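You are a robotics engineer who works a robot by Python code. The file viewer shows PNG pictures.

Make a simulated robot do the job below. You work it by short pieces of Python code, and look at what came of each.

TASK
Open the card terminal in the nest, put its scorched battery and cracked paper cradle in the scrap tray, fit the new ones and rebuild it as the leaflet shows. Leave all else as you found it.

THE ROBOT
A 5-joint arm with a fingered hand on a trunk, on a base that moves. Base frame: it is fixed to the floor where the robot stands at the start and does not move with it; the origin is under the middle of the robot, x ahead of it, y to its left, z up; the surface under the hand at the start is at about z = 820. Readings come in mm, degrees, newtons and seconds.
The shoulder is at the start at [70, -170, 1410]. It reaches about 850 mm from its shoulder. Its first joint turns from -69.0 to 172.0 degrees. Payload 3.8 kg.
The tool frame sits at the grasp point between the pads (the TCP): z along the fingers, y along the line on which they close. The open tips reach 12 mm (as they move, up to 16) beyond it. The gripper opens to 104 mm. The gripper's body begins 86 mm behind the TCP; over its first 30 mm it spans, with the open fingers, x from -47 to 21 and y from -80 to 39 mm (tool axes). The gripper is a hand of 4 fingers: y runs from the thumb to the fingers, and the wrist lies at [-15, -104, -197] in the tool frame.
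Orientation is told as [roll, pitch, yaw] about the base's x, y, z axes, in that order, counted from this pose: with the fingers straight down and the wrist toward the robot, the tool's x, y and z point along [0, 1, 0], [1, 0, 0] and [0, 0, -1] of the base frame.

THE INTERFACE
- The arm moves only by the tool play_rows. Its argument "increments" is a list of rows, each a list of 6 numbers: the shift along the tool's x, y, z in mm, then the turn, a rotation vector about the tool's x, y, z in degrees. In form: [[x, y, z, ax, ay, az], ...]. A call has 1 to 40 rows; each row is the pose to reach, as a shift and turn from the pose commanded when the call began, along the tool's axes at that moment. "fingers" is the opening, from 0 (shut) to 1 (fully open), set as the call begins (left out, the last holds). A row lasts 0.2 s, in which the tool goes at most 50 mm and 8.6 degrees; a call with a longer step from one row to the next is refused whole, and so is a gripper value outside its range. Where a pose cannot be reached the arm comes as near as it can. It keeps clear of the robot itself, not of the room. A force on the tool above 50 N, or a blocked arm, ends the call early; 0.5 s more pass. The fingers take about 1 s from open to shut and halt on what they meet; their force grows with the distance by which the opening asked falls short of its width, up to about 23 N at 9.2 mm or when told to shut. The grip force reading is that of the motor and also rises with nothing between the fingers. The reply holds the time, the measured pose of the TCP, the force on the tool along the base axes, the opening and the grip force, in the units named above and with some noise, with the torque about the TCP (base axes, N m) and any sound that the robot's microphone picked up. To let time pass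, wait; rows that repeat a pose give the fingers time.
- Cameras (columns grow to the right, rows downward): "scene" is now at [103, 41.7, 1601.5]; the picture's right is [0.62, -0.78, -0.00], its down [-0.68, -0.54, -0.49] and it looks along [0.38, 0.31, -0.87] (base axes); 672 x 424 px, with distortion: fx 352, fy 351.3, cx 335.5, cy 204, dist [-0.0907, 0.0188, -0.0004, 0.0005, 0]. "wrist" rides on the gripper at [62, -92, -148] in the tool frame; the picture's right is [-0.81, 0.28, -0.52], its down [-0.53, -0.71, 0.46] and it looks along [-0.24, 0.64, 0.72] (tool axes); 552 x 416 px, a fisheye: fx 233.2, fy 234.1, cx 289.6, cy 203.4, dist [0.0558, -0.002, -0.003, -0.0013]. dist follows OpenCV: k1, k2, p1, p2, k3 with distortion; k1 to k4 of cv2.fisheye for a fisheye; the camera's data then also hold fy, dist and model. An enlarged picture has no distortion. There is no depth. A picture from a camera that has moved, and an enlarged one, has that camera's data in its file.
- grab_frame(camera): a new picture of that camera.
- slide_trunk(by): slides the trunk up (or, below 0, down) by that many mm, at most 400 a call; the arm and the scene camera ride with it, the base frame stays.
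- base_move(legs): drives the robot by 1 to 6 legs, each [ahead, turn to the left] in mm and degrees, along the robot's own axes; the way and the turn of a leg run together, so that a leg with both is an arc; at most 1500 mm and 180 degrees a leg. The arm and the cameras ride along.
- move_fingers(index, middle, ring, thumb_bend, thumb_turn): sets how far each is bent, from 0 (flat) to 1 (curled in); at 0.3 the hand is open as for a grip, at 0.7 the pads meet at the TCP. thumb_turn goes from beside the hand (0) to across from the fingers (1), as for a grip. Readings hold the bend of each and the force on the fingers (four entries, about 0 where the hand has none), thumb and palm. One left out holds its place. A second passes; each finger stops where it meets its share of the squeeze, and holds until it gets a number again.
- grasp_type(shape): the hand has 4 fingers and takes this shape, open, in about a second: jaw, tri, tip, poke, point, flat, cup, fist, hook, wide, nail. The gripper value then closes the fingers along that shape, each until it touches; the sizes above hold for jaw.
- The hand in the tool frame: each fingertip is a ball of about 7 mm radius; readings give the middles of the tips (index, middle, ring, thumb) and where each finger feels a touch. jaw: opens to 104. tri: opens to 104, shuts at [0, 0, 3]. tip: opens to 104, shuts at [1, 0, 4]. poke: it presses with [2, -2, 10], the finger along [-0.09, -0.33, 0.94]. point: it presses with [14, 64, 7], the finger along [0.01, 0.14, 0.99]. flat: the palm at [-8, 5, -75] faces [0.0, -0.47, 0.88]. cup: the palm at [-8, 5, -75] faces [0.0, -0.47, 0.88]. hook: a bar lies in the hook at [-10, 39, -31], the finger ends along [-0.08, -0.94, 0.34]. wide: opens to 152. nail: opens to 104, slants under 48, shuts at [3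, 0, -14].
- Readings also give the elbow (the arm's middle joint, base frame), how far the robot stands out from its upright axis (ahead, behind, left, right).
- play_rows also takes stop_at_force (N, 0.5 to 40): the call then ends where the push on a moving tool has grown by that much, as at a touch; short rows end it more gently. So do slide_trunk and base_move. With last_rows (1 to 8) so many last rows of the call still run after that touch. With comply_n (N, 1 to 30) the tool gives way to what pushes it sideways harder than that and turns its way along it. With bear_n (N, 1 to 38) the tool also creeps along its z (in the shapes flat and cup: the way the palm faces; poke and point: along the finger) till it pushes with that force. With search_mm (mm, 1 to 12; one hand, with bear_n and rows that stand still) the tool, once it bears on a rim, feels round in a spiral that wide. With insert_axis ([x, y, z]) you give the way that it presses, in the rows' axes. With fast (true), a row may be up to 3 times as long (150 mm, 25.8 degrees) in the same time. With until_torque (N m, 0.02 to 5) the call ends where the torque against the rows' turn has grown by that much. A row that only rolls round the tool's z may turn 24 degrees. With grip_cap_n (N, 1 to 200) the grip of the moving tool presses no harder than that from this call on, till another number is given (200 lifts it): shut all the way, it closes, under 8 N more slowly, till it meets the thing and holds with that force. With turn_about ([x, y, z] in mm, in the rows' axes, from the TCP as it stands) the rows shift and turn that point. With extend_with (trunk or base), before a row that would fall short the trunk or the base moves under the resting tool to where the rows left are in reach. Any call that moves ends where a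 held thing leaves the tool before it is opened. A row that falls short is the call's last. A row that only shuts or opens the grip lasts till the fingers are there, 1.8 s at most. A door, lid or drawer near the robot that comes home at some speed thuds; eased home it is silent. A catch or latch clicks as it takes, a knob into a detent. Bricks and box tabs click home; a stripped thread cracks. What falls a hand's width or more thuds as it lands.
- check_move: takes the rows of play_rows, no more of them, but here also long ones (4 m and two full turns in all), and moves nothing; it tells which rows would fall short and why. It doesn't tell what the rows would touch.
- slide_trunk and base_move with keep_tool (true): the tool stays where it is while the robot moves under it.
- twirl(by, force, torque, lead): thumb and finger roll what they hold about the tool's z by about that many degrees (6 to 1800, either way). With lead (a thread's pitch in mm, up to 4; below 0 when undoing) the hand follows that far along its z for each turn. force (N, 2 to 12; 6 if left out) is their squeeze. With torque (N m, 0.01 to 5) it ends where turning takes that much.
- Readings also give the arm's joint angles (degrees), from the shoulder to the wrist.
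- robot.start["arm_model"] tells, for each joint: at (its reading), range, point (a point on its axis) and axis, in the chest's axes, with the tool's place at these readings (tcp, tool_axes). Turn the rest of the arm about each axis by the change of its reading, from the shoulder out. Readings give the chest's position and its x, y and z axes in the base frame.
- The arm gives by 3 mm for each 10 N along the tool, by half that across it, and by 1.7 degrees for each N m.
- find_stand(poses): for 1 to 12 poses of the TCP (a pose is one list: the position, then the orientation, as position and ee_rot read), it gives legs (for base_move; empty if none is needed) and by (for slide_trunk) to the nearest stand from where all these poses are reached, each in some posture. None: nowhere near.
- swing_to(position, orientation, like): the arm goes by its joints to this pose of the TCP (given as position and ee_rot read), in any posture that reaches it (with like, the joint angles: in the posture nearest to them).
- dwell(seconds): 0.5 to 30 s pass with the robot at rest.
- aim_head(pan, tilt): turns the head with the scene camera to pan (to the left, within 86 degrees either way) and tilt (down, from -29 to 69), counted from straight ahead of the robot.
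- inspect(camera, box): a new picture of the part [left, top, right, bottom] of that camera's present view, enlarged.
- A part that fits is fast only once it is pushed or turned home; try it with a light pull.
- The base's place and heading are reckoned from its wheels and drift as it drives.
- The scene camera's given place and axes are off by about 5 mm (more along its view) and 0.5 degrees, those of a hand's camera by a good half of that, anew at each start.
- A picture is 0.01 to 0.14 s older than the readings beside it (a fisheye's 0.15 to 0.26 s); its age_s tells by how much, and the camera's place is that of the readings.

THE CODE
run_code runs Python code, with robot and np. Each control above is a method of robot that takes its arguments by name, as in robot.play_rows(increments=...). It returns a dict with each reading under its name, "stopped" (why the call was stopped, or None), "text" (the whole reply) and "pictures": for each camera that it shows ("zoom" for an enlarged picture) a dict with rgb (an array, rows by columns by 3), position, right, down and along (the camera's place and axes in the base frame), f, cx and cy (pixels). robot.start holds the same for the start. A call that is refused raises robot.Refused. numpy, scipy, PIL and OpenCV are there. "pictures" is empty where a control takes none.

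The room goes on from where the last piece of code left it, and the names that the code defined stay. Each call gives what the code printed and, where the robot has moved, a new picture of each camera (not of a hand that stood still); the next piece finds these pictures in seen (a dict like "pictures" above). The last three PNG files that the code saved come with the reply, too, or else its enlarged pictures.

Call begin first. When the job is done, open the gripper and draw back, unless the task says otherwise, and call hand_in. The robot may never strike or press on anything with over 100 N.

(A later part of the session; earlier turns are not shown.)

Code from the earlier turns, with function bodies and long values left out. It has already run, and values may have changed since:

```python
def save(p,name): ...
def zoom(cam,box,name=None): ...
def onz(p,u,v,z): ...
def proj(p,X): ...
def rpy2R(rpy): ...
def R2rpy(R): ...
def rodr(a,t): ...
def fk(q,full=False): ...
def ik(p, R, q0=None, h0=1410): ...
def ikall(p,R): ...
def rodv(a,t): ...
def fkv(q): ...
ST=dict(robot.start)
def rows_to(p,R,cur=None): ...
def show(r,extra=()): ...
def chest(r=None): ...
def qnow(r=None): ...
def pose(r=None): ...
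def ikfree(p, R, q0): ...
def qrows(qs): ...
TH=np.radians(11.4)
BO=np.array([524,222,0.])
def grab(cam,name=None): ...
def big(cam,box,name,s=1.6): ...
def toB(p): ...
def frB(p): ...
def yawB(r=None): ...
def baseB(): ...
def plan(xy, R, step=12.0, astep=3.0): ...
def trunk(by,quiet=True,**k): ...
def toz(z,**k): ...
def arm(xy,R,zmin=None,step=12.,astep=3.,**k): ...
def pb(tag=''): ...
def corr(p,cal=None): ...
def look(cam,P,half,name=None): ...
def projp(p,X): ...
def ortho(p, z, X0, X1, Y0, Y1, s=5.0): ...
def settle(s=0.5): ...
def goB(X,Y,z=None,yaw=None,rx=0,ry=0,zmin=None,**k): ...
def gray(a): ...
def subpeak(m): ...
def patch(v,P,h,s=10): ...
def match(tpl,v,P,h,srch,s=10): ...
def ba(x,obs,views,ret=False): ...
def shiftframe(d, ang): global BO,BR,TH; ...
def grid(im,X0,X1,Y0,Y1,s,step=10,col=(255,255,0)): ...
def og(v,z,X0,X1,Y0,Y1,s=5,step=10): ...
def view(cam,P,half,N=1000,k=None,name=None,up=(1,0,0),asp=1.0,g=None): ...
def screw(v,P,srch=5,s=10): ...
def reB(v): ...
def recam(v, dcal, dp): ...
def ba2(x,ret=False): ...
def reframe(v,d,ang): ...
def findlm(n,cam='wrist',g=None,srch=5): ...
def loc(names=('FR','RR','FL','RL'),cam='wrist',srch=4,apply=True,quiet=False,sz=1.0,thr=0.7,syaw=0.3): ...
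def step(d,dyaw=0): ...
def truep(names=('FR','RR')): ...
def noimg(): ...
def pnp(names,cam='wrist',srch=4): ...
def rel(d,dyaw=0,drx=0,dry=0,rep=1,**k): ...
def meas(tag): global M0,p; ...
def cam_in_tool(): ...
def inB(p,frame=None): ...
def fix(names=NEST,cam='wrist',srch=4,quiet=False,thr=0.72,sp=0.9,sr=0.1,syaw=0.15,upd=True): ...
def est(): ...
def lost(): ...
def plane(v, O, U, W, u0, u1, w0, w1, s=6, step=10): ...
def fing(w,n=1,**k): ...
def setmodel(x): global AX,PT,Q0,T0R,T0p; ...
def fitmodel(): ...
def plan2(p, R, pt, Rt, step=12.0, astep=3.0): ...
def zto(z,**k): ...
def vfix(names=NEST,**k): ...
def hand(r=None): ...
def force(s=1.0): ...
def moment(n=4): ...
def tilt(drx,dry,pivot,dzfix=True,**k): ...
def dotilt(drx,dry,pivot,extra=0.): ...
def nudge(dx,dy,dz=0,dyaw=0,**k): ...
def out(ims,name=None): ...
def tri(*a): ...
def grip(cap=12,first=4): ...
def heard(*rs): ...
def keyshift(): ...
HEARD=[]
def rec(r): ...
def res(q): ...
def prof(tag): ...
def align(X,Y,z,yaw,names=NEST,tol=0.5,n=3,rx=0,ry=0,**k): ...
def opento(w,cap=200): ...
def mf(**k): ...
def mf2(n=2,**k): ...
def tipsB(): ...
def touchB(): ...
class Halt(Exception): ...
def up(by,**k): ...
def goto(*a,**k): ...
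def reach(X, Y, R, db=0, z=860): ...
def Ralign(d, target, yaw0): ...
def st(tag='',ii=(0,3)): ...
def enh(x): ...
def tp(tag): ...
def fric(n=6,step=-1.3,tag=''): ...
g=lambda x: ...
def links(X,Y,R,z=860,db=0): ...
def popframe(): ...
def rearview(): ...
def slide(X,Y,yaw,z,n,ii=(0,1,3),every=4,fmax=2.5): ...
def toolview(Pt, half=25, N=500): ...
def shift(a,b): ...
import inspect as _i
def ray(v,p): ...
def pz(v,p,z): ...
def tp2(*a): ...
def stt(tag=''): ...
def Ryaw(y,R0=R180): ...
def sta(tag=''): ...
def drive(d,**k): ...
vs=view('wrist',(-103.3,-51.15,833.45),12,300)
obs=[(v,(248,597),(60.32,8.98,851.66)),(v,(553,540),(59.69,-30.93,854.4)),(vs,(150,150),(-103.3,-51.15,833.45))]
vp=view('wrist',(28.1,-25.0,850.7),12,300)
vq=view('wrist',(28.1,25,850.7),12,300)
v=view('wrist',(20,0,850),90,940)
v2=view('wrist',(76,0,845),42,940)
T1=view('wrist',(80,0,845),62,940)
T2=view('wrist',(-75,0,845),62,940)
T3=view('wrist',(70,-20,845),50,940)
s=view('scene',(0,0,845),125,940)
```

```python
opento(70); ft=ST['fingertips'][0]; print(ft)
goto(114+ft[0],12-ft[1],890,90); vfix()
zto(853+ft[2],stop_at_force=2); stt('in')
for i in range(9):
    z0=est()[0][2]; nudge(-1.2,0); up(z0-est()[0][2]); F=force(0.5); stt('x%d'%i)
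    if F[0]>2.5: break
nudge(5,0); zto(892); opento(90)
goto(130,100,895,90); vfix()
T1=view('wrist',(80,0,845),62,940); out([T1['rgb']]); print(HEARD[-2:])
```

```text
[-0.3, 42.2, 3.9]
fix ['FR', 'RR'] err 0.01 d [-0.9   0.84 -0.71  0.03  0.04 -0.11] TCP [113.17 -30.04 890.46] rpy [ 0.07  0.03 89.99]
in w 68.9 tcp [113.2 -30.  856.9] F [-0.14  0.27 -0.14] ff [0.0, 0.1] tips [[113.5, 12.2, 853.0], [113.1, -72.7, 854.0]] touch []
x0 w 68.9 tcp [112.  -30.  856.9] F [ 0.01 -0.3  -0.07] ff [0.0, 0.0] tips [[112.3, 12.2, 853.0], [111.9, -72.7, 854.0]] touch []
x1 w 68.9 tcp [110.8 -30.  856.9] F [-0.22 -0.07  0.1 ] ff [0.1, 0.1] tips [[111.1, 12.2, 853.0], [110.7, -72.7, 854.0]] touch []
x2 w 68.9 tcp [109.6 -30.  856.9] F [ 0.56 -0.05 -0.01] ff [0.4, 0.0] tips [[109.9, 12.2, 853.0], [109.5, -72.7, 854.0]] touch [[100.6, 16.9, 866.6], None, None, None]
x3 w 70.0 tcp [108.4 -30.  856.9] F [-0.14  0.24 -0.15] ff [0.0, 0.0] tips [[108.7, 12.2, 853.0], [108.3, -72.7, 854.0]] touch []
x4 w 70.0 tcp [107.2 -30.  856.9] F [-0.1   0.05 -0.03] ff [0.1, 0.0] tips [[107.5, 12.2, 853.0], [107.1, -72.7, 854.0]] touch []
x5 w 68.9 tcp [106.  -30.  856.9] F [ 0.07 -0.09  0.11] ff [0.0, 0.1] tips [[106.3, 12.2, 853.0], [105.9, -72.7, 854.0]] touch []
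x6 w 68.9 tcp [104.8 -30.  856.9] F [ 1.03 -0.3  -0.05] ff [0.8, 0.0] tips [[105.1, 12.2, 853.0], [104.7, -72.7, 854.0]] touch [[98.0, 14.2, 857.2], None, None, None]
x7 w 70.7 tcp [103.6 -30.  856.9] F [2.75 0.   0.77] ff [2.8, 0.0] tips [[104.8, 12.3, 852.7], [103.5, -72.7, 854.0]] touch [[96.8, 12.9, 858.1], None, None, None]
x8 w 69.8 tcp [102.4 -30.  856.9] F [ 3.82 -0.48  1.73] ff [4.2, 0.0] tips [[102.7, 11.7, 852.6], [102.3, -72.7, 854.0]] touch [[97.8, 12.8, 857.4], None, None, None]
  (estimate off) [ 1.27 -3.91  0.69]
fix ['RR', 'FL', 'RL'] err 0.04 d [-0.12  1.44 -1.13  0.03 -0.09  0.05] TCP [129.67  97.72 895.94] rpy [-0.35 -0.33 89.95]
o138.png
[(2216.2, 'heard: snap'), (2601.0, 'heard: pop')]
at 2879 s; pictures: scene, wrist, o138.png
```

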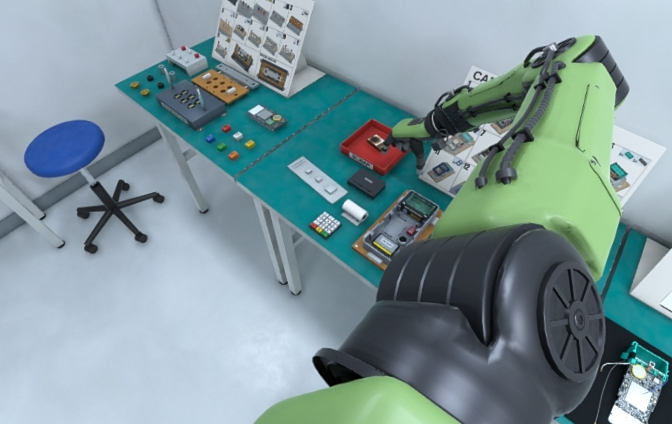

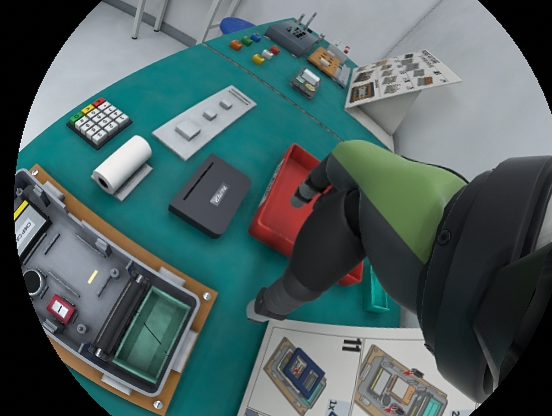

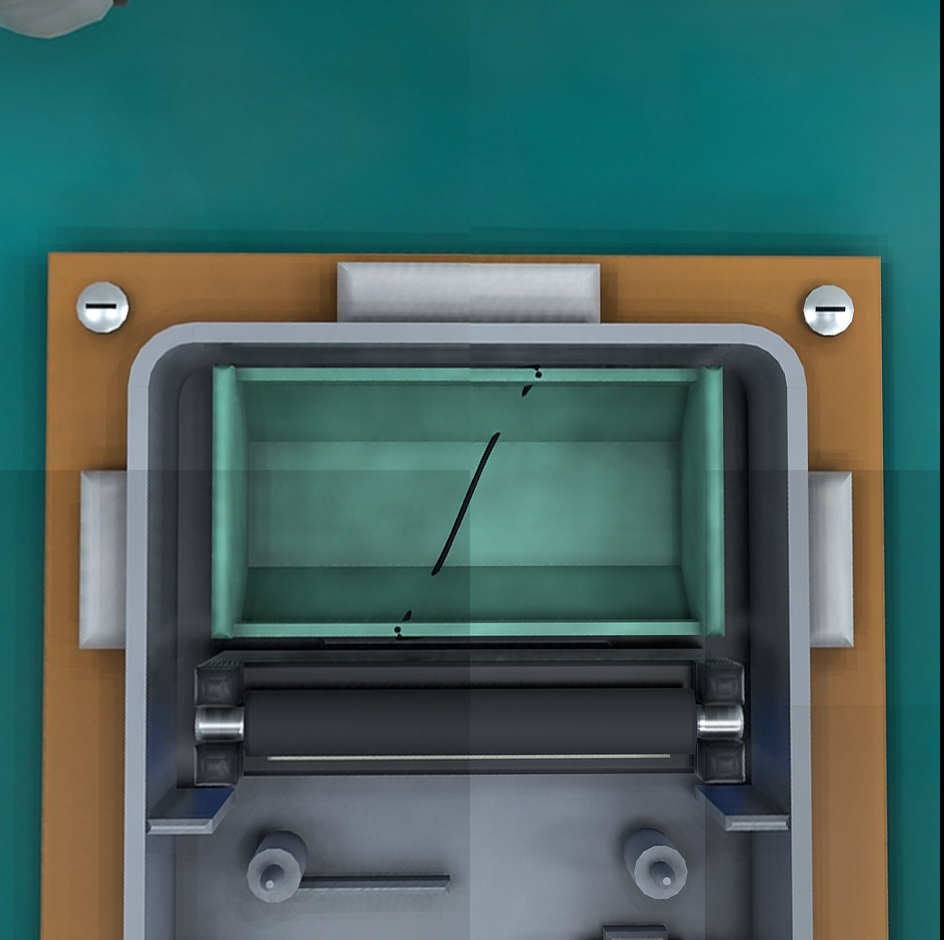

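```python
opento(56); settle(1.0)
ft=ST['fingertips'][0]; print(ft)
Yt=-20.5-ft[1]-0.9
goto(76.3+ft[0],-20,880,90); align(76.3+ft[0],-20,875,90); goto(76.3+ft[0],Yt,875,90)
zto(846.8+ft[2],stop_at_force=2); stt('in')
n0=len(HEARD)
for i in range(10):
    z0=est()[0][2]; nudge(0,-1.3); up(min(0,z0-est()[0][2])); F=force(0.5); stt('y%d'%i)
    if len(HEARD)>n0 or F[1]>6.0: break
v=view('wrist',(76,-10,850),42,900); out([v['rgb']])
```

```text
[-0.4, 35.1, 3.3]
aligned [ 75.53 -18.82 874.8 ] [ 0.07  0.05 90.03] tries 3
in w 55.8 tcp [ 75.9 -56.5 850.1] F [-0.1   0.21 -0.02] ff [0.1, 0.1] tips [[76.3, -21.4, 846.8], [75.4, -92.4, 846.9]] touch []
y0 w 55.6 tcp [ 75.9 -57.8 850.1] F [-0.07  0.32  0.21] ff [0.1, 0.0] tips [[76.3, -22.7, 846.8], [75.4, -93.7, 846.9]] touch []
y1 w 57.7 tcp [ 75.9 -59.1 850.1] F [-0.32  0.4   0.45] ff [0.6, 0.0] tips [[77.5, -23.9, 845.5], [75.4, -95.0, 846.9]] touch [[76.0, -30.1, 846.9], None, None, None]
y2 w 58.0 tcp [ 75.9 -60.4 850.1] F [-0.45  1.06  0.18] ff [1.4, 0.0] tips [[76.2, -25.6, 845.4], [75.4, -96.3, 846.9]] touch [[77.0, -29.9, 845.7], None, None, None]
y3 w 57.9 tcp [ 75.9 -61.7 850.1] F [ 0.42  3.36 -0.66] ff [3.2, 0.0] tips [[75.8, -27.2, 846.4], [75.4, -97.6, 846.9]] touch [[75.7, -31.5, 846.0], None, None, None]
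y4 w 58.1 tcp [ 75.9 -63.  850.1] F [0.08 4.75 0.78] ff [5.1, 0.0] tips [[76.2, -27.4, 846.3], [75.4, -98.9, 846.9]] touch [[75.9, -32.6, 846.2], None, None, None]
   >> 2907.8 heard: pop
t 2907.8 pos [610.2, 140.3, 848.9] rot [0.1, -0.2, 98.4] F [-0.2, 3.6, 2.2] w 55.6 h 1397.4 q [-52.0, 63.9, 68.6, 19.6, 66.1] stop None
   !! heard: pop
y5 w 55.9 tcp [ 75.9 -64.3 850.1] F [-0.81  3.48  2.7 ] ff [5.5, 0.0] tips [[75.5, -30.2, 846.9], [75.4, -100.2, 846.9]] touch [[74.6, -33.8, 843.4], None, None, None]
o139.png
at 2909 s; pictures: scene, wrist, o139.png
```

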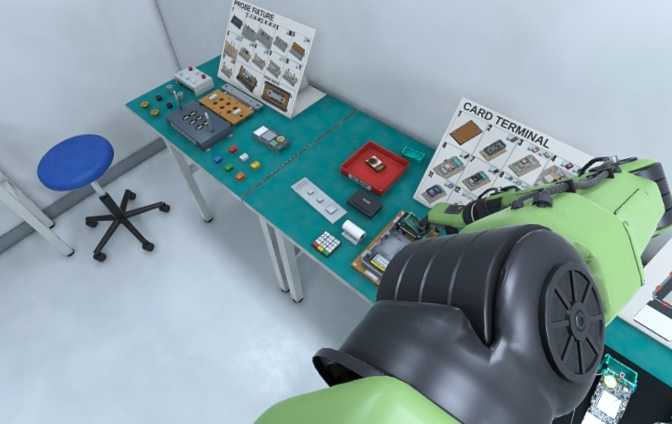

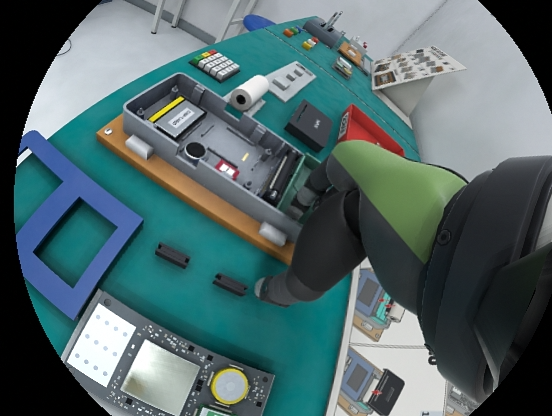

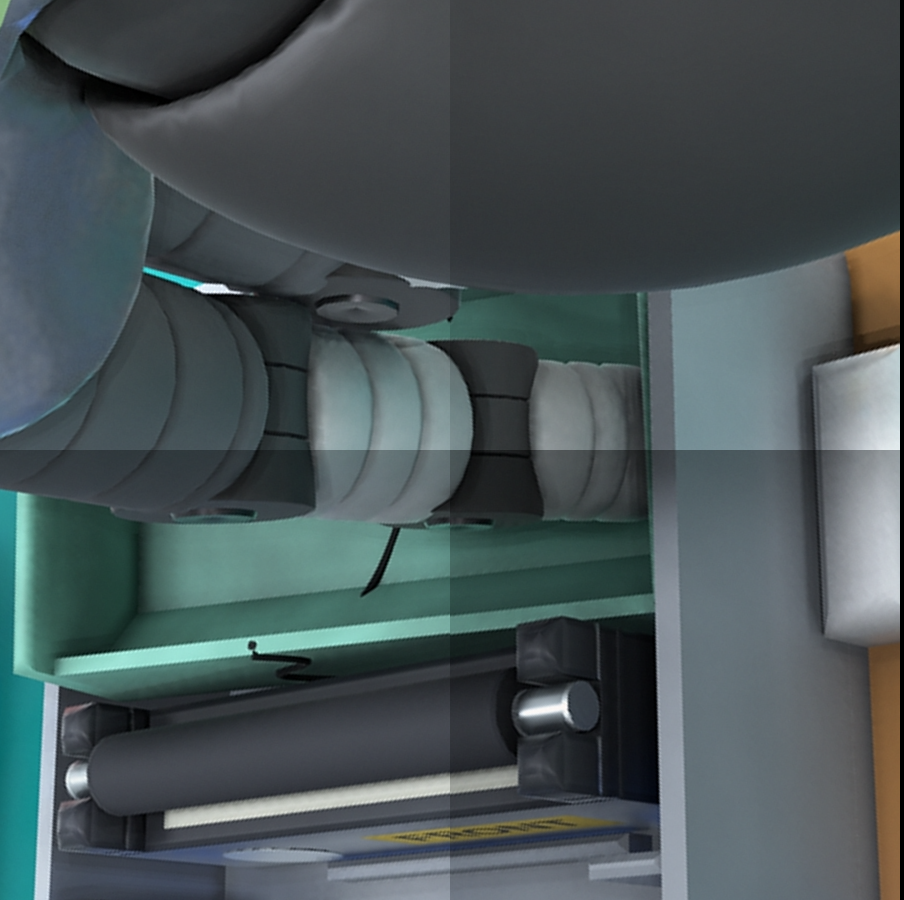

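```python
ims=[]
for i in range(7):
    z0=est()[0][2]; nudge(0,1.3); up(z0-est()[0][2]+0.3); stt('y%d'%i)
    if i in (1,3,6): ims.append(view('wrist',(76,-10,850),42,630)['rgb'])
out(ims); print(HEARD[-2:])
```

```text
y0 w 56.6 tcp [ 75.9 -63.  850.4] F [-0.98  2.17  0.86] ff [2.3, 0.0] tips [[76.6, -28.0, 846.2], [75.4, -98.9, 847.2]] touch [[76.3, -32.4, 844.1], None, None, None]
y1 w 56.5 tcp [ 75.9 -61.7 850.7] F [-0.33  1.13  0.77] ff [0.9, 0.1] tips [[76.3, -27.1, 846.6], [75.4, -97.6, 847.5]] touch [[75.8, -32.7, 845.1], None, None, None]
y2 w 57.4 tcp [ 75.9 -60.4 851. ] F [0.26 0.56 0.05] ff [0.4, 0.0] tips [[75.3, -25.1, 846.8], [75.4, -96.3, 847.8]] touch [[76.1, -31.5, 845.6], None, None, None]
y3 w 57.4 tcp [ 75.9 -59.1 851.3] F [-0.32  0.61  0.13] ff [0.2, 0.0] tips [[75.3, -23.8, 847.1], [75.4, -95.0, 848.1]] touch [[76.1, -30.9, 846.0], None, None, None]
y4 w 57.1 tcp [ 75.9 -57.8 851.6] F [ 0.34 -0.08  0.22] ff [0.0, 0.0] tips [[75.4, -22.2, 847.2], [75.4, -93.7, 848.4]] touch []
y5 w 57.1 tcp [ 75.9 -56.5 851.9] F [ 0.23  0.02 -0.14] ff [0.1, 0.1] tips [[75.4, -20.9, 847.5], [75.4, -92.4, 848.7]] touch []
y6 w 57.1 tcp [ 75.9 -55.2 852.2] F [ 0.16 -0.2  -0.2 ] ff [0.0, 0.0] tips [[75.4, -19.6, 847.8], [75.4, -91.1, 849.0]] touch []
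o140.png
[(2601.0, 'heard: pop'), (2907.8, 'heard: pop')]
at 2925 s; pictures: scene, wrist, o140.png
```

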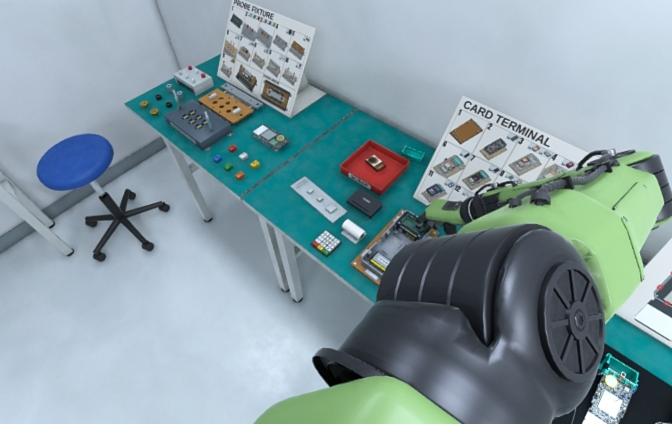

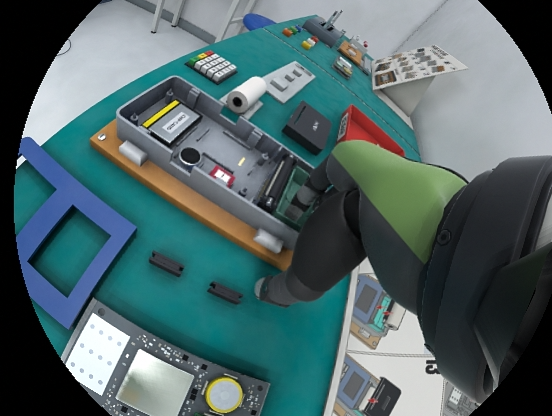

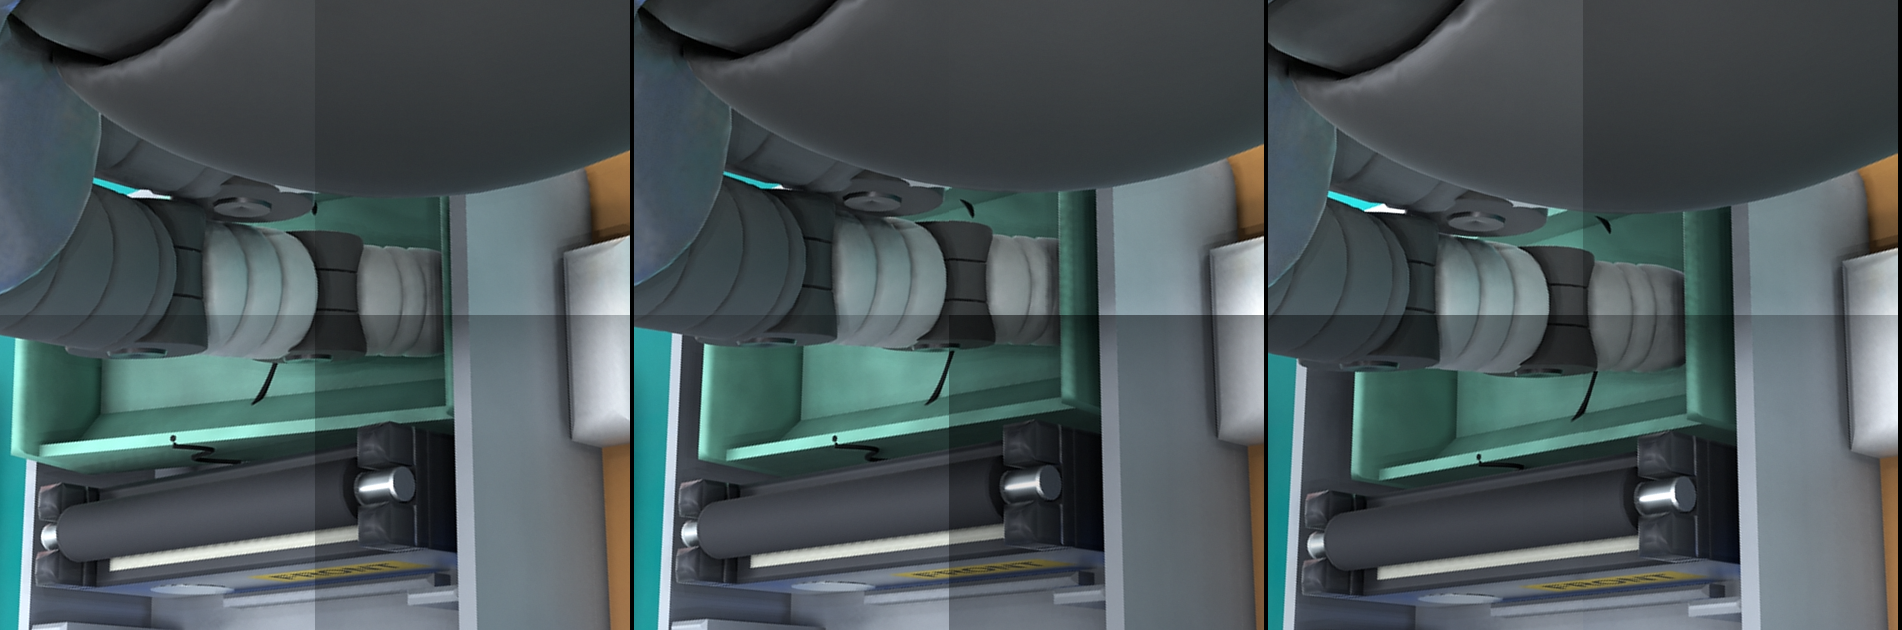

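```python
zto(885)
rec(robot.grasp_type(shape='tri'))
for w in (100,85,70,55):
    opento(w); settle(0.5); print(w,ST['width'],ST['fingertips'],ST['bend'])
for y in (90,75,65,60,55):
    a=np.radians(y); X,Y=76.3-42*np.cos(a),0-42*np.sin(a)
    print(y,reach(X,Y,Ryaw(y),0,853))
opento(75)
t=toolview((0,45,-10),40,900); s=view('scene',tipsB()[:2].mean(0)+[0,0,15],50,900); out([t['rgb'],s['rgb']])
```

```text
100 97.7 [[7.8, 57.1, 3.0], [-9.1, 57.1, 4.8], [-25.1, -7.3, -55.1], [-0.5, -57.7, 2.6]] [0.32, 0.31, 0.95, 0.15, 0.98]
85 84.8 [[9.1, 48.5, 3.9], [-8.9, 50.6, 3.6], [-24.8, -6.7, -55.9], [0.1, -50.0, 3.6]] [0.37, 0.37, 0.95, 0.38, 0.98]
70 69.8 [[8.8, 42.2, 3.6], [-8.7, 42.5, 4.5], [-24.8, -6.7, -55.9], [-0.2, -42.4, 2.8]] [0.43, 0.43, 0.95, 0.44, 0.99]
55 55.0 [[8.4, 35.6, 4.0], [-9.3, 33.3, 3.8], [-24.8, -6.7, -55.9], [0.1, -34.6, 3.1]] [0.49, 0.49, 0.95, 0.49, 1.0]
90 (array([-53.,  67.,  71.,  17.,  69.]), 1388, True)
75 (array([-49.,  61.,  75.,   3.,  75.]), 1414, True)
65 (array([-46.,  57.,  78.,  -7.,  79.]), 1427, True)
60 (array([-44.,  56.,  79., -12.,  81.]), 1433, True)
55 (array([-43.,  54.,  80., -17.,  83.]), 1438, True)
o141.png
at 2938 s; pictures: scene, wrist, o141.png
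```

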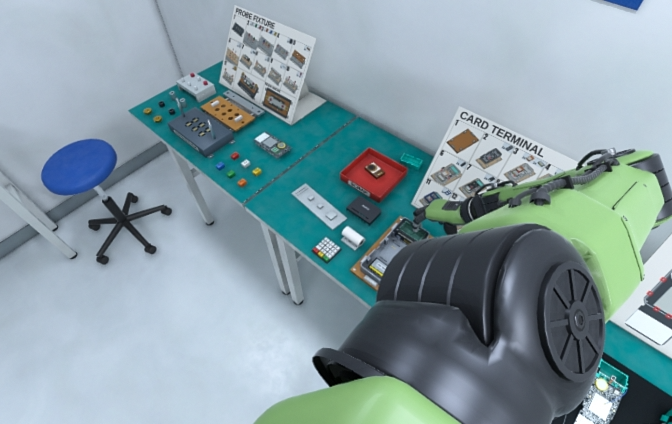

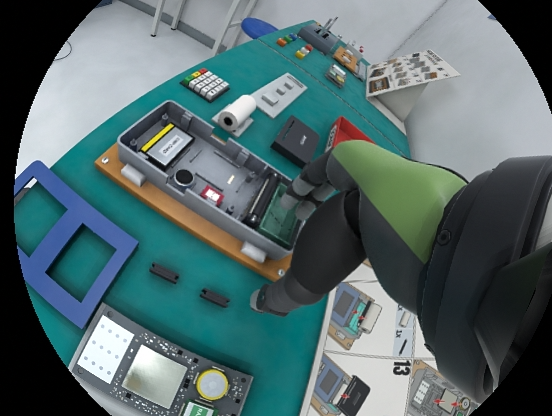

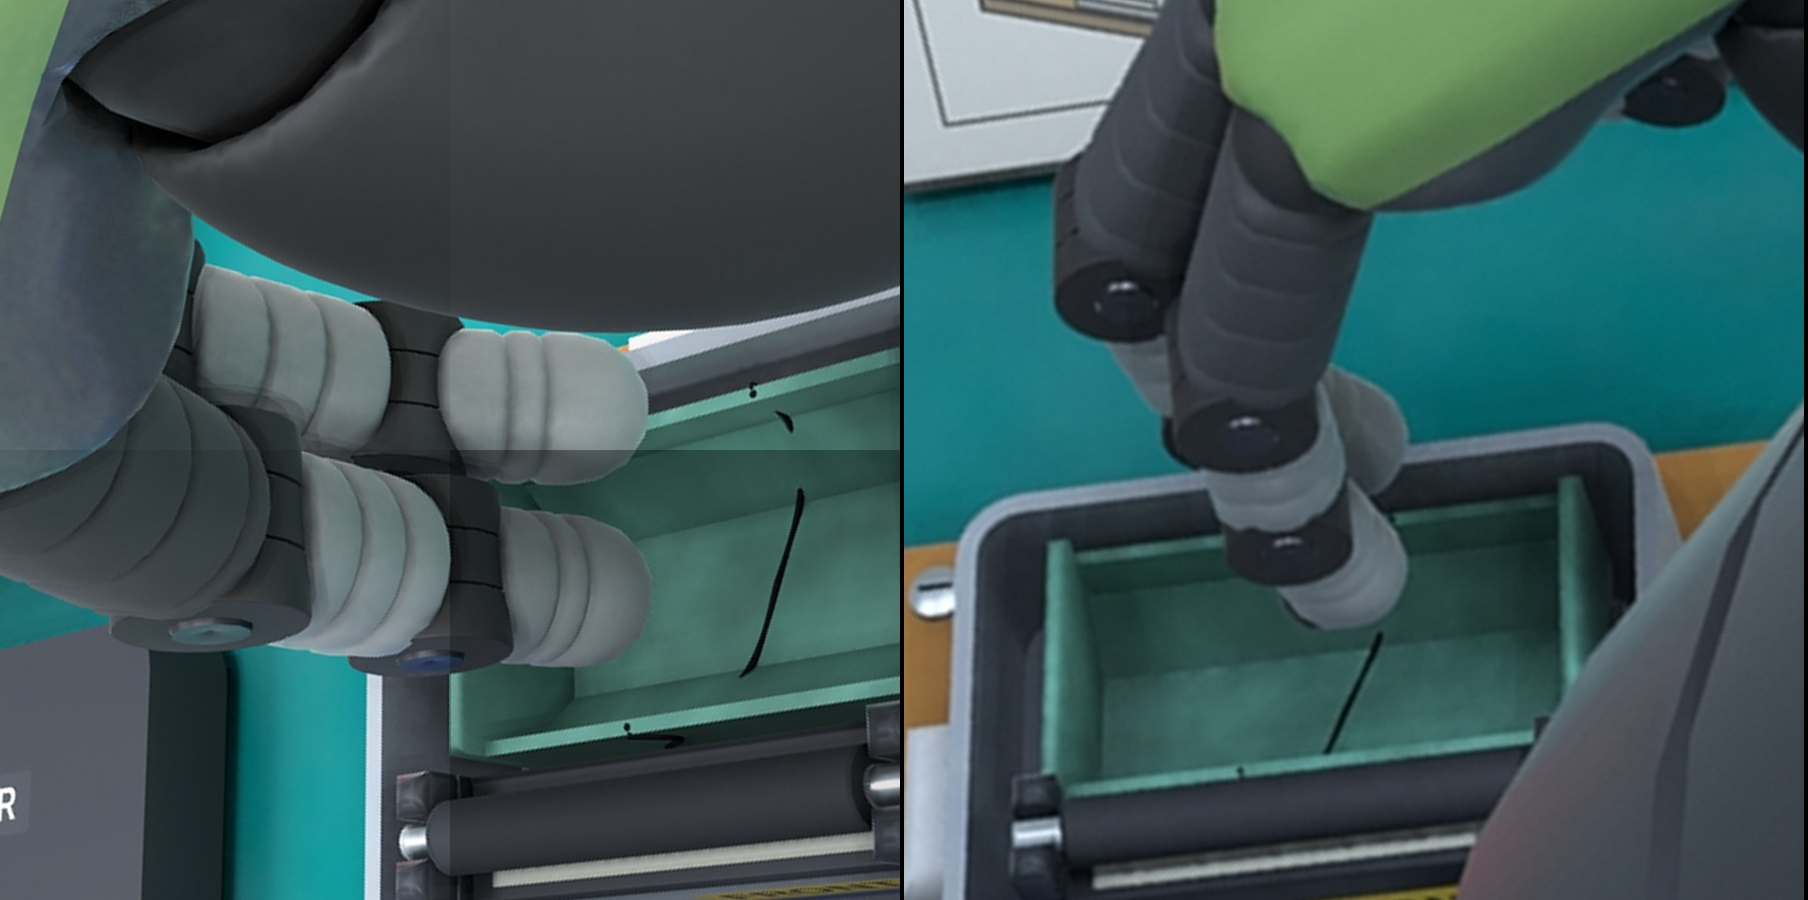

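```python
opento(70); settle(0.5)
def sta(tag=''):
    T=tipsB(); print(tag,'tcp',est()[0].round(1),'F',force(0.6),'ff',ST['finger forces'],'tips',T[:2].round(1).tolist(),'touch',[None if t is None else t.round(1).tolist() for t in touchB()])
goto(76.3,-15,880,90); align(76.3,-15,875,90); goto(76.3,-43.3,875,90); vfix()
zto(859,stop_at_force=2); sta('in')
for i in range(6):
    up(-1.2); sta(str(i))
    if force(0.5)[2]>1.6: break
v=view('wrist',(76,0,850),42,900); out([v['rgb']]); print(HEARD[-2:])
```

```text
aligned [ 75.82 -15.32 875.38] [ 0.01 -0.01 90.  ] tries 1
fix ['FR'] err 0.01 d [ 0.53  0.66 -0.05  0.03 -0.02 -0.06] TCP [ 77.02 -42.86 875.21] rpy [ 0.07 -0.03 89.98]
in tcp [ 77.  -42.9 859. ] F [-0.08 -0.13  0.14] ff [0.1, 0.0, 0.0, 0.0, 0.0, 0.1] tips [[69.2, -1.4, 855.0], [86.0, -0.5, 854.5]] touch []
0 tcp [ 77.  -42.9 857.8] F [ 0.01 -0.54 -0.03] ff [0.0, 0.1, 0.0, 0.1, 0.1, 0.0] tips [[69.2, -1.4, 853.8], [86.0, -0.5, 853.3]] touch []
1 tcp [ 77.  -42.9 856.6] F [-0.15 -0.28  0.15] ff [0.0, 0.1, 0.0, 0.0, 0.0, 0.0] tips [[69.2, -1.4, 852.6], [86.0, -0.5, 852.1]] touch []
2 tcp [ 77.  -42.9 855.4] F [-0.51 -0.14  0.09] ff [0.1, 0.2, 0.1, 0.0, 0.0, 0.1] tips [[69.2, -1.4, 851.4], [86.0, -0.5, 850.9]] touch []
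3 tcp [ 77.  -42.9 854.2] F [-0.59  0.16  0.19] ff [0.0, 0.2, 0.0, 0.0, 0.0, 0.1] tips [[69.2, -1.4, 850.2], [86.0, -0.5, 849.7]] touch [None, [93.1, -0.4, 850.1], None, None]
4 tcp [ 77.  -42.9 853. ] F [-0.02 -0.25 -0.25] ff [0.1, 0.2, 0.0, 0.0, 0.0, 0.0] tips [[69.2, -1.4, 849.0], [85.8, -0.4, 848.8]] touch []
5 tcp [ 77.  -42.9 851.8] F [0.17 0.25 1.12] ff [1.3, 1.9, 0.0, 0.0, 0.0, 0.0] tips [[69.2, -1.4, 847.8], [85.6, -0.3, 849.2]] touch [[63.8, 0.8, 842.8], [88.9, -0.9, 840.4], None, None]
o142.png
[(2601.0, 'heard: pop'), (2907.8, 'heard: pop')]
at 2959 s; pictures: scene, wrist, o142.png
```

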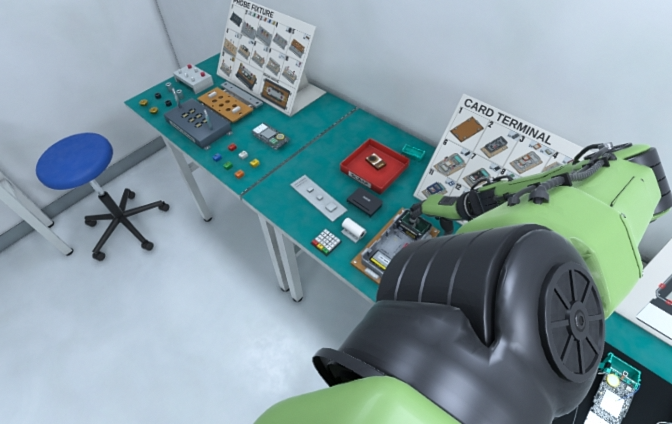

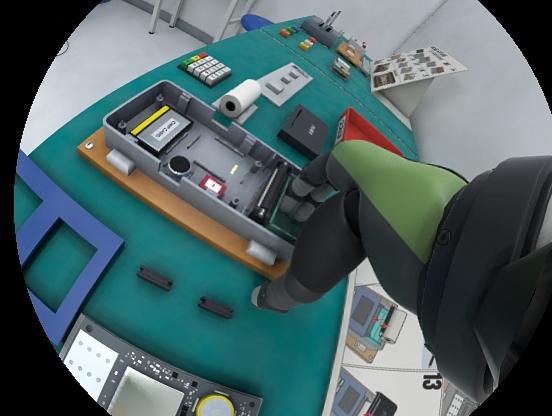

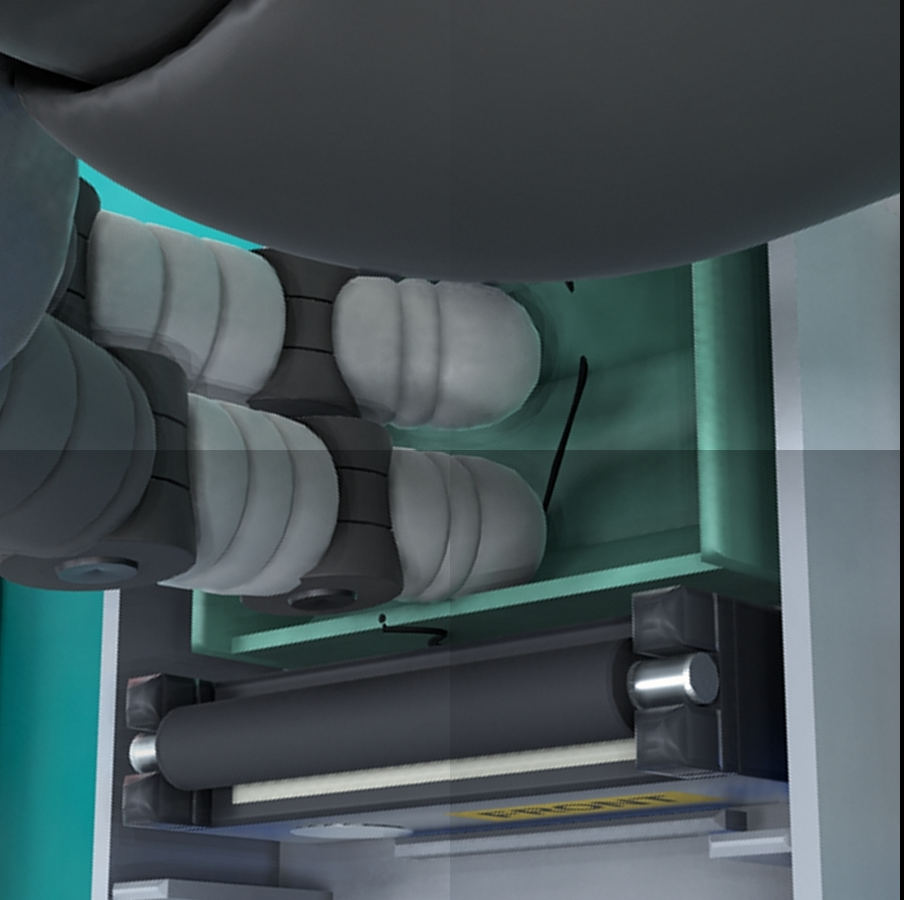

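```python
zto(890,stop_at_force=2)
for sh in ('point','wide','hook','cup','flat','jaw'):
    rec(robot.grasp_type(shape=sh)); settle(0.5)
    a=ST['fingertips']; b0=ST['bend']
    mf(index=0.43,middle=0.43); settle(0.5)
    ft=np.array(ST['fingertips']); print(sh,b0,'->',ST['bend'],ft.tolist(),'dx',(ft[0]-ft[1]).round(1),(ft[1]-ft[2]).round(1))
rec(robot.grasp_type(shape='tri')); opento(70)
noimg()
```

```text
point [0.28, 1.0, 1.0, 0.98, 0.87] -> [0.35, 0.77, 1.0, 0.98, 0.87] [[5.7, 53.4, 4.3], [-8.4, 9.3, -19.3], [-25.3, -10.1, -62.7], [18.4, 31.2, -27.3]] dx [14.1 44.1 23.6] [16.9 19.4 43.4]
wide [0.14, 0.16, 0.13, 0.0, 1.0] -> [0.43, 0.43, 0.13, 0.0, 1.0] [[6.1, 41.5, 4.8], [-10.5, 43.0, 4.8], [-28.4, 84.7, -16.7], [0.2, -83.9, -15.2]] dx [16.6 -1.5  0. ] [ 17.9 -41.7  21.5]
hook [0.59, 0.53, 0.58, 0.75, 0.14] -> [0.62, 0.44, 0.58, 0.75, 0.14] [[5.9, 24.3, -3.0], [-11.0, 41.1, 3.2], [-27.7, 30.9, -16.0], [49.2, 47.8, -40.5]] dx [ 16.9 -16.8  -6.2] [16.7 10.2 19.2]
cup [0.0, 0.0, 0.0, 0.76, 0.25] -> [0.38, 0.26, 0.0, 0.76, 0.25] [[5.9, 47.5, 3.8], [-12.2, 63.6, 8.3], [-38.1, 100.7, -28.3], [52.9, 41.2, -35.3]] dx [ 18.1 -16.1  -4.5] [ 25.9 -37.1  36.6]
flat [0.0, 0.0, 0.0, 0.32, 0.01] -> [0.42, 0.31, 0.0, 0.32, 0.09] [[5.8, 43.5, 3.9], [-10.8, 55.5, 7.8], [-32.9, 97.9, -24.1], [40.4, 56.5, -47.7]] dx [ 16.6 -12.   -3.9] [ 22.1 -42.4  31.9]
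jaw [0.33, 0.3, 0.3, 0.34, 0.97] -> [0.35, 0.43, 0.3, 0.34, 0.97] [[6.3, 52.0, 4.0], [-10.8, 42.7, 4.0], [-27.3, 59.1, 0.2], [0.1, -59.3, 2.0]] dx [17.1  9.3  0. ] [ 16.5 -16.4   3.8]
at 2985 s; pictures: scene, wrist, a.png
```

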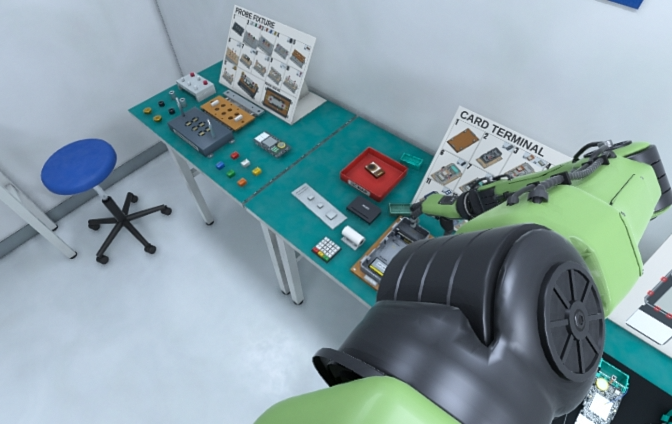

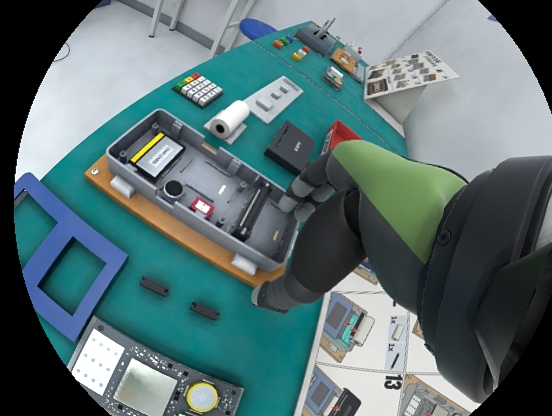

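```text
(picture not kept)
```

```python
print(HEARD[-3:])
rec(robot.grasp_type(shape='tip')); opento(90)
goto(130,100,895,90); vfix()
T1=view('wrist',(70,0,845),62,940)
goto(135,165,895,90); vfix()
O1=view('wrist',(100,95,828),60,940)
out([T1['rgb'],O1['rgb']])
```

```text
[(2216.2, 'heard: snap'), (2601.0, 'heard: pop'), (2907.8, 'heard: pop')]
fix ['RR', 'FL', 'RL'] err 0.03 d [ 0.72 -0.48 -0.56 -0.05 -0.08 -0.06] TCP [128.35 101.97 895.04] rpy [ 0.08  0.07 90.02]
fix ['RL'] err 0.01 d [ 0.42  2.09 -0.12  0.08 -0.02  0.02] TCP [134.67 165.3  893.66] rpy [ 0.19 -0.09 90.04]
o143.png
at 2996 s; pictures: scene, wrist, o143.png
```

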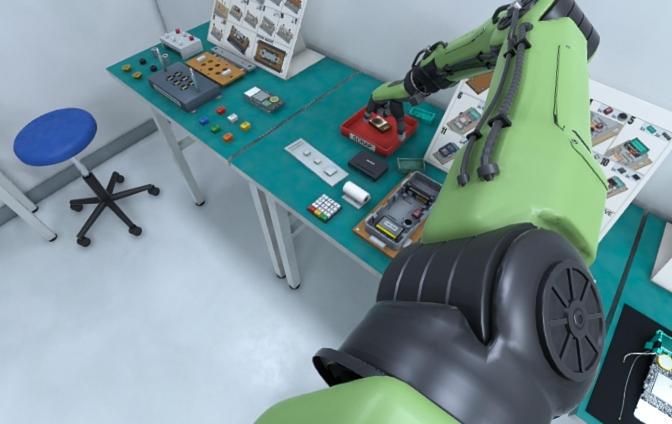

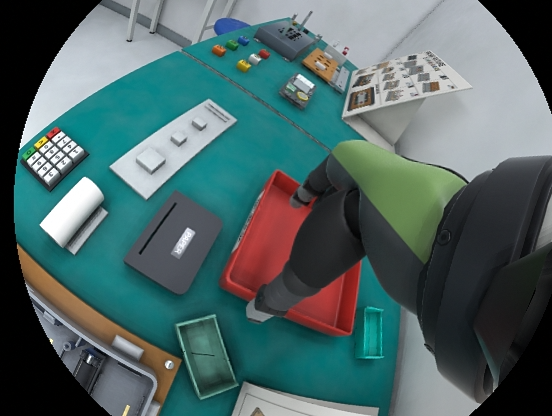

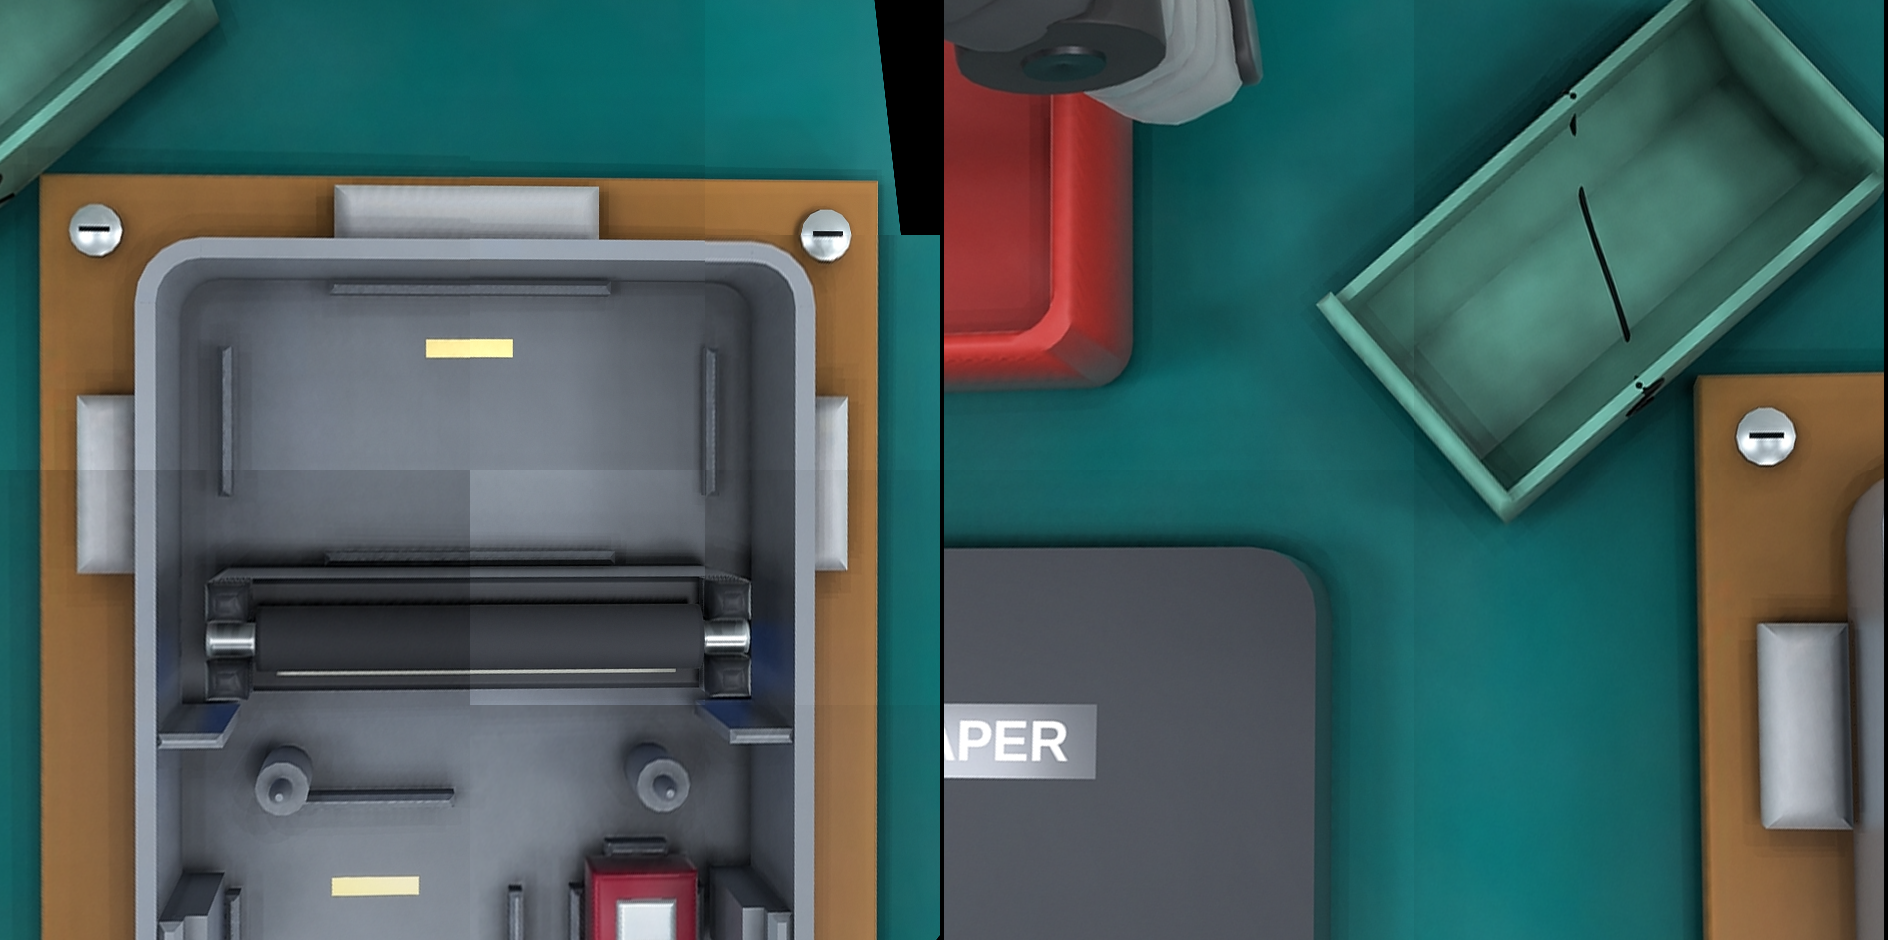

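```python
O2=view('wrist',(128,70,830),50,900)
P=[pz(O1,(1325-944,299),840.2),pz(O1,(1506-944,515),840.2)]
print(P)
for yaw,rx in [(131,0),(128,12),(128,-12),(125,18),(125,-18),(41,0),(50,0)]:
    R=rpy2R([rx,0,yaw]); print(yaw,rx,reach(127,70,R,0,836),links(127,70,R,836)[1][1:],R[:,2].round(2))
out([O2['rgb'],og(O2,840.2,80,175,20,120,s=9,step=10)])
```

```text
[array([119.83, 104.64, 840.2 ]), array([ 93.18,  82.65, 840.2 ])]
131 0 (array([-57.,  97.,  48.,  64.,  65.]), 1183, True) [[3, -135, 1180], [207, 1, 1033], [185, 26, 989]] [ 0.  0. -1.]
128 12 (array([-56., 102.,  35.,  85.,  79.]), 1098, True) [[-3, -109, 1112], [235, 22, 1026], [207, 42, 983]] [-0.16 -0.13 -0.98]
128 -12 (array([-53.,  89.,  59.,  43.,  54.]), 1245, True) [[7, -171, 1217], [171, -28, 1032], [157, 3, 989]] [ 0.16  0.13 -0.98]
125 18 (array([-54., 106.,  23., 101.,  90.]), 1010, True) [[-10, -93, 1041], [248, 28, 1019], [218, 46, 977]] [-0.25 -0.18 -0.95]
125 -18 (array([-51.,  84.,  64.,  32.,  48.]), 1270, True) [[7, -192, 1225], [149, -42, 1028], [141, -8, 986]] [ 0.25  0.18 -0.95]
41 0 (array([-71., 101.,  83., -21., 148.]), 1299, False) [[-2, -115, 1292], [58, -9, 1033], [83, 12, 989]] [ 0.  0. -1.]
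50 0 (array([-63.,  93.,  81., -15., 130.]), 1294, True) [[6, -154, 1277], [71, -19, 1033], [92, 6, 989]] [ 0.  0. -1.]
o144.png
at 2996 s; pictures: o144.png
```

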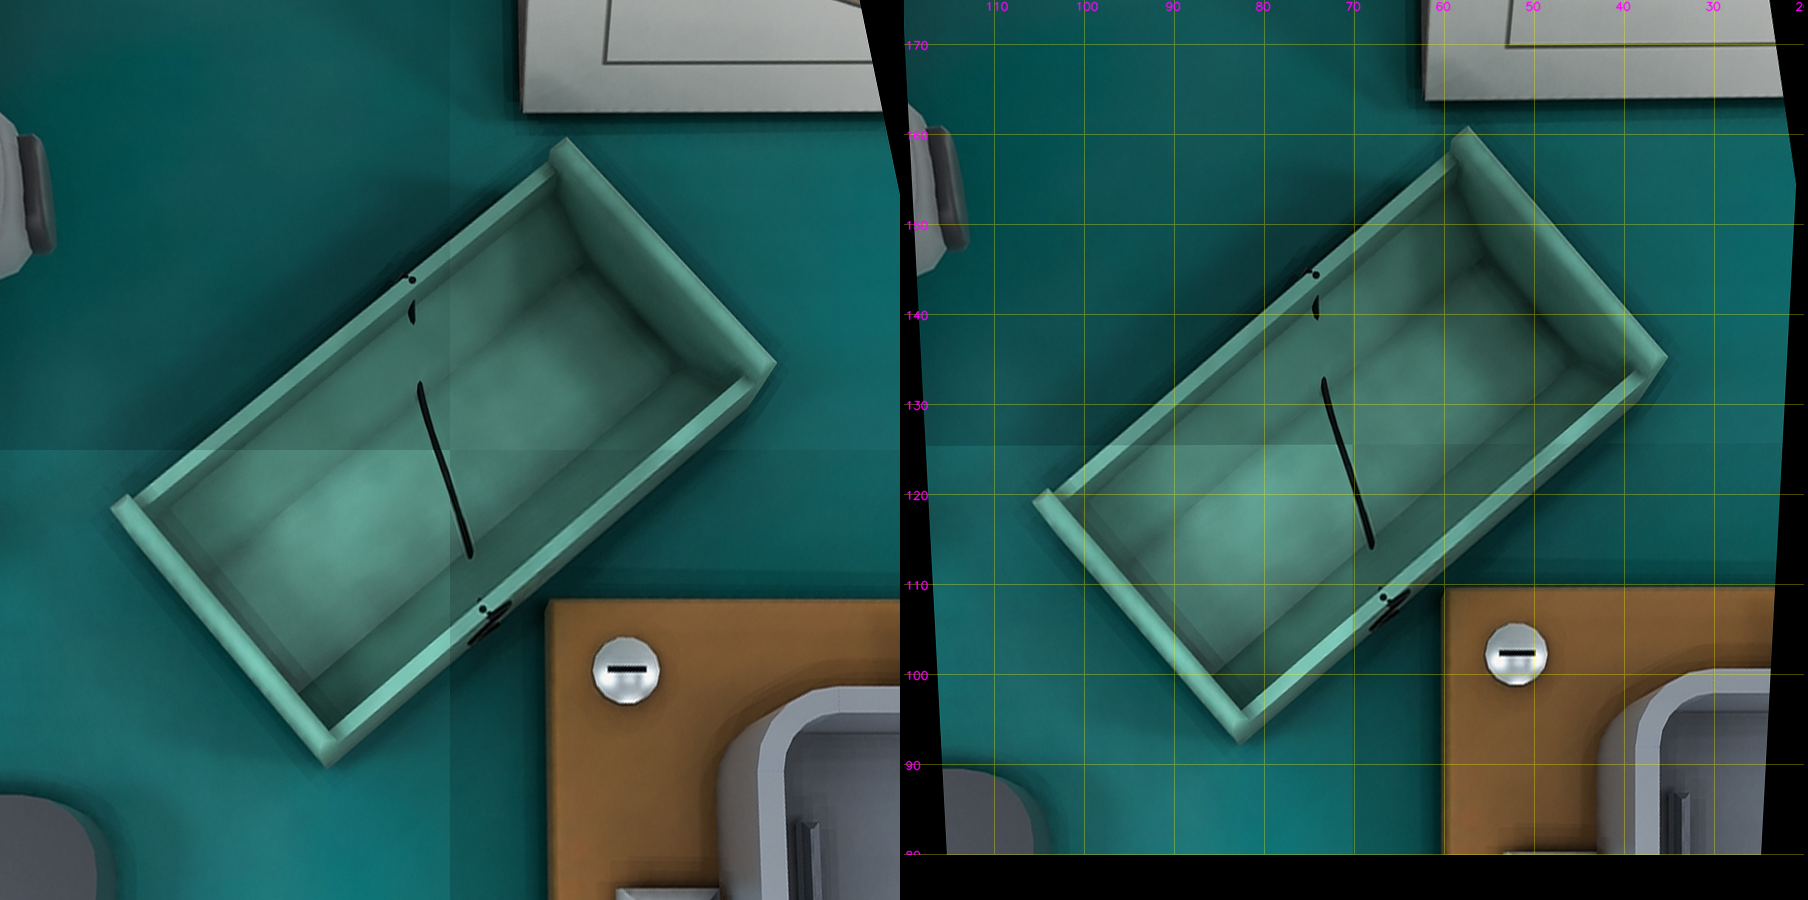

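```python
opento(11); settle(0.5); ft=np.array(ST['fingertips']); print(ft[[0,3]])
R=rpy2R([-12,0,131]); mid=0.5*(ft[0]+ft[3])+[0,0.9+0.75,0]
P=np.array([107.0,93.2,835.3])-R@mid; print(P)
goto(P[0],P[1]+10,890,110,rx=-6); goto(P[0],P[1],870,131,rx=-12); vfix()
goto(P[0],P[1],858,131,rx=-12); stt('above')
v=view('wrist',(110,90,838),35,900); s=view('scene',(110,90,838),50,900); out([v['rgb'],s['rgb']])
```

```text
[[  1.7  12.7   4.2]
 [  0.  -13.4   2.5]]
[107.95  92.31 838.75]
fix ['FR', 'RR', 'RL'] err 0.04 d [-0.13  0.92 -0.16  0.    0.07 -0.02] TCP [108.74  91.46 870.9 ] rpy [-11.97   0.28 130.73]
above w 12.2 tcp [108.   92.3 858. ] F [ 0.32 -0.04 -0.22] ff [0.0, 0.0] tips [[99.0, 101.4, 853.5], [117.1, 82.5, 855.6]] touch []
o145.png
at 3008 s; pictures: scene, wrist, o145.png
```

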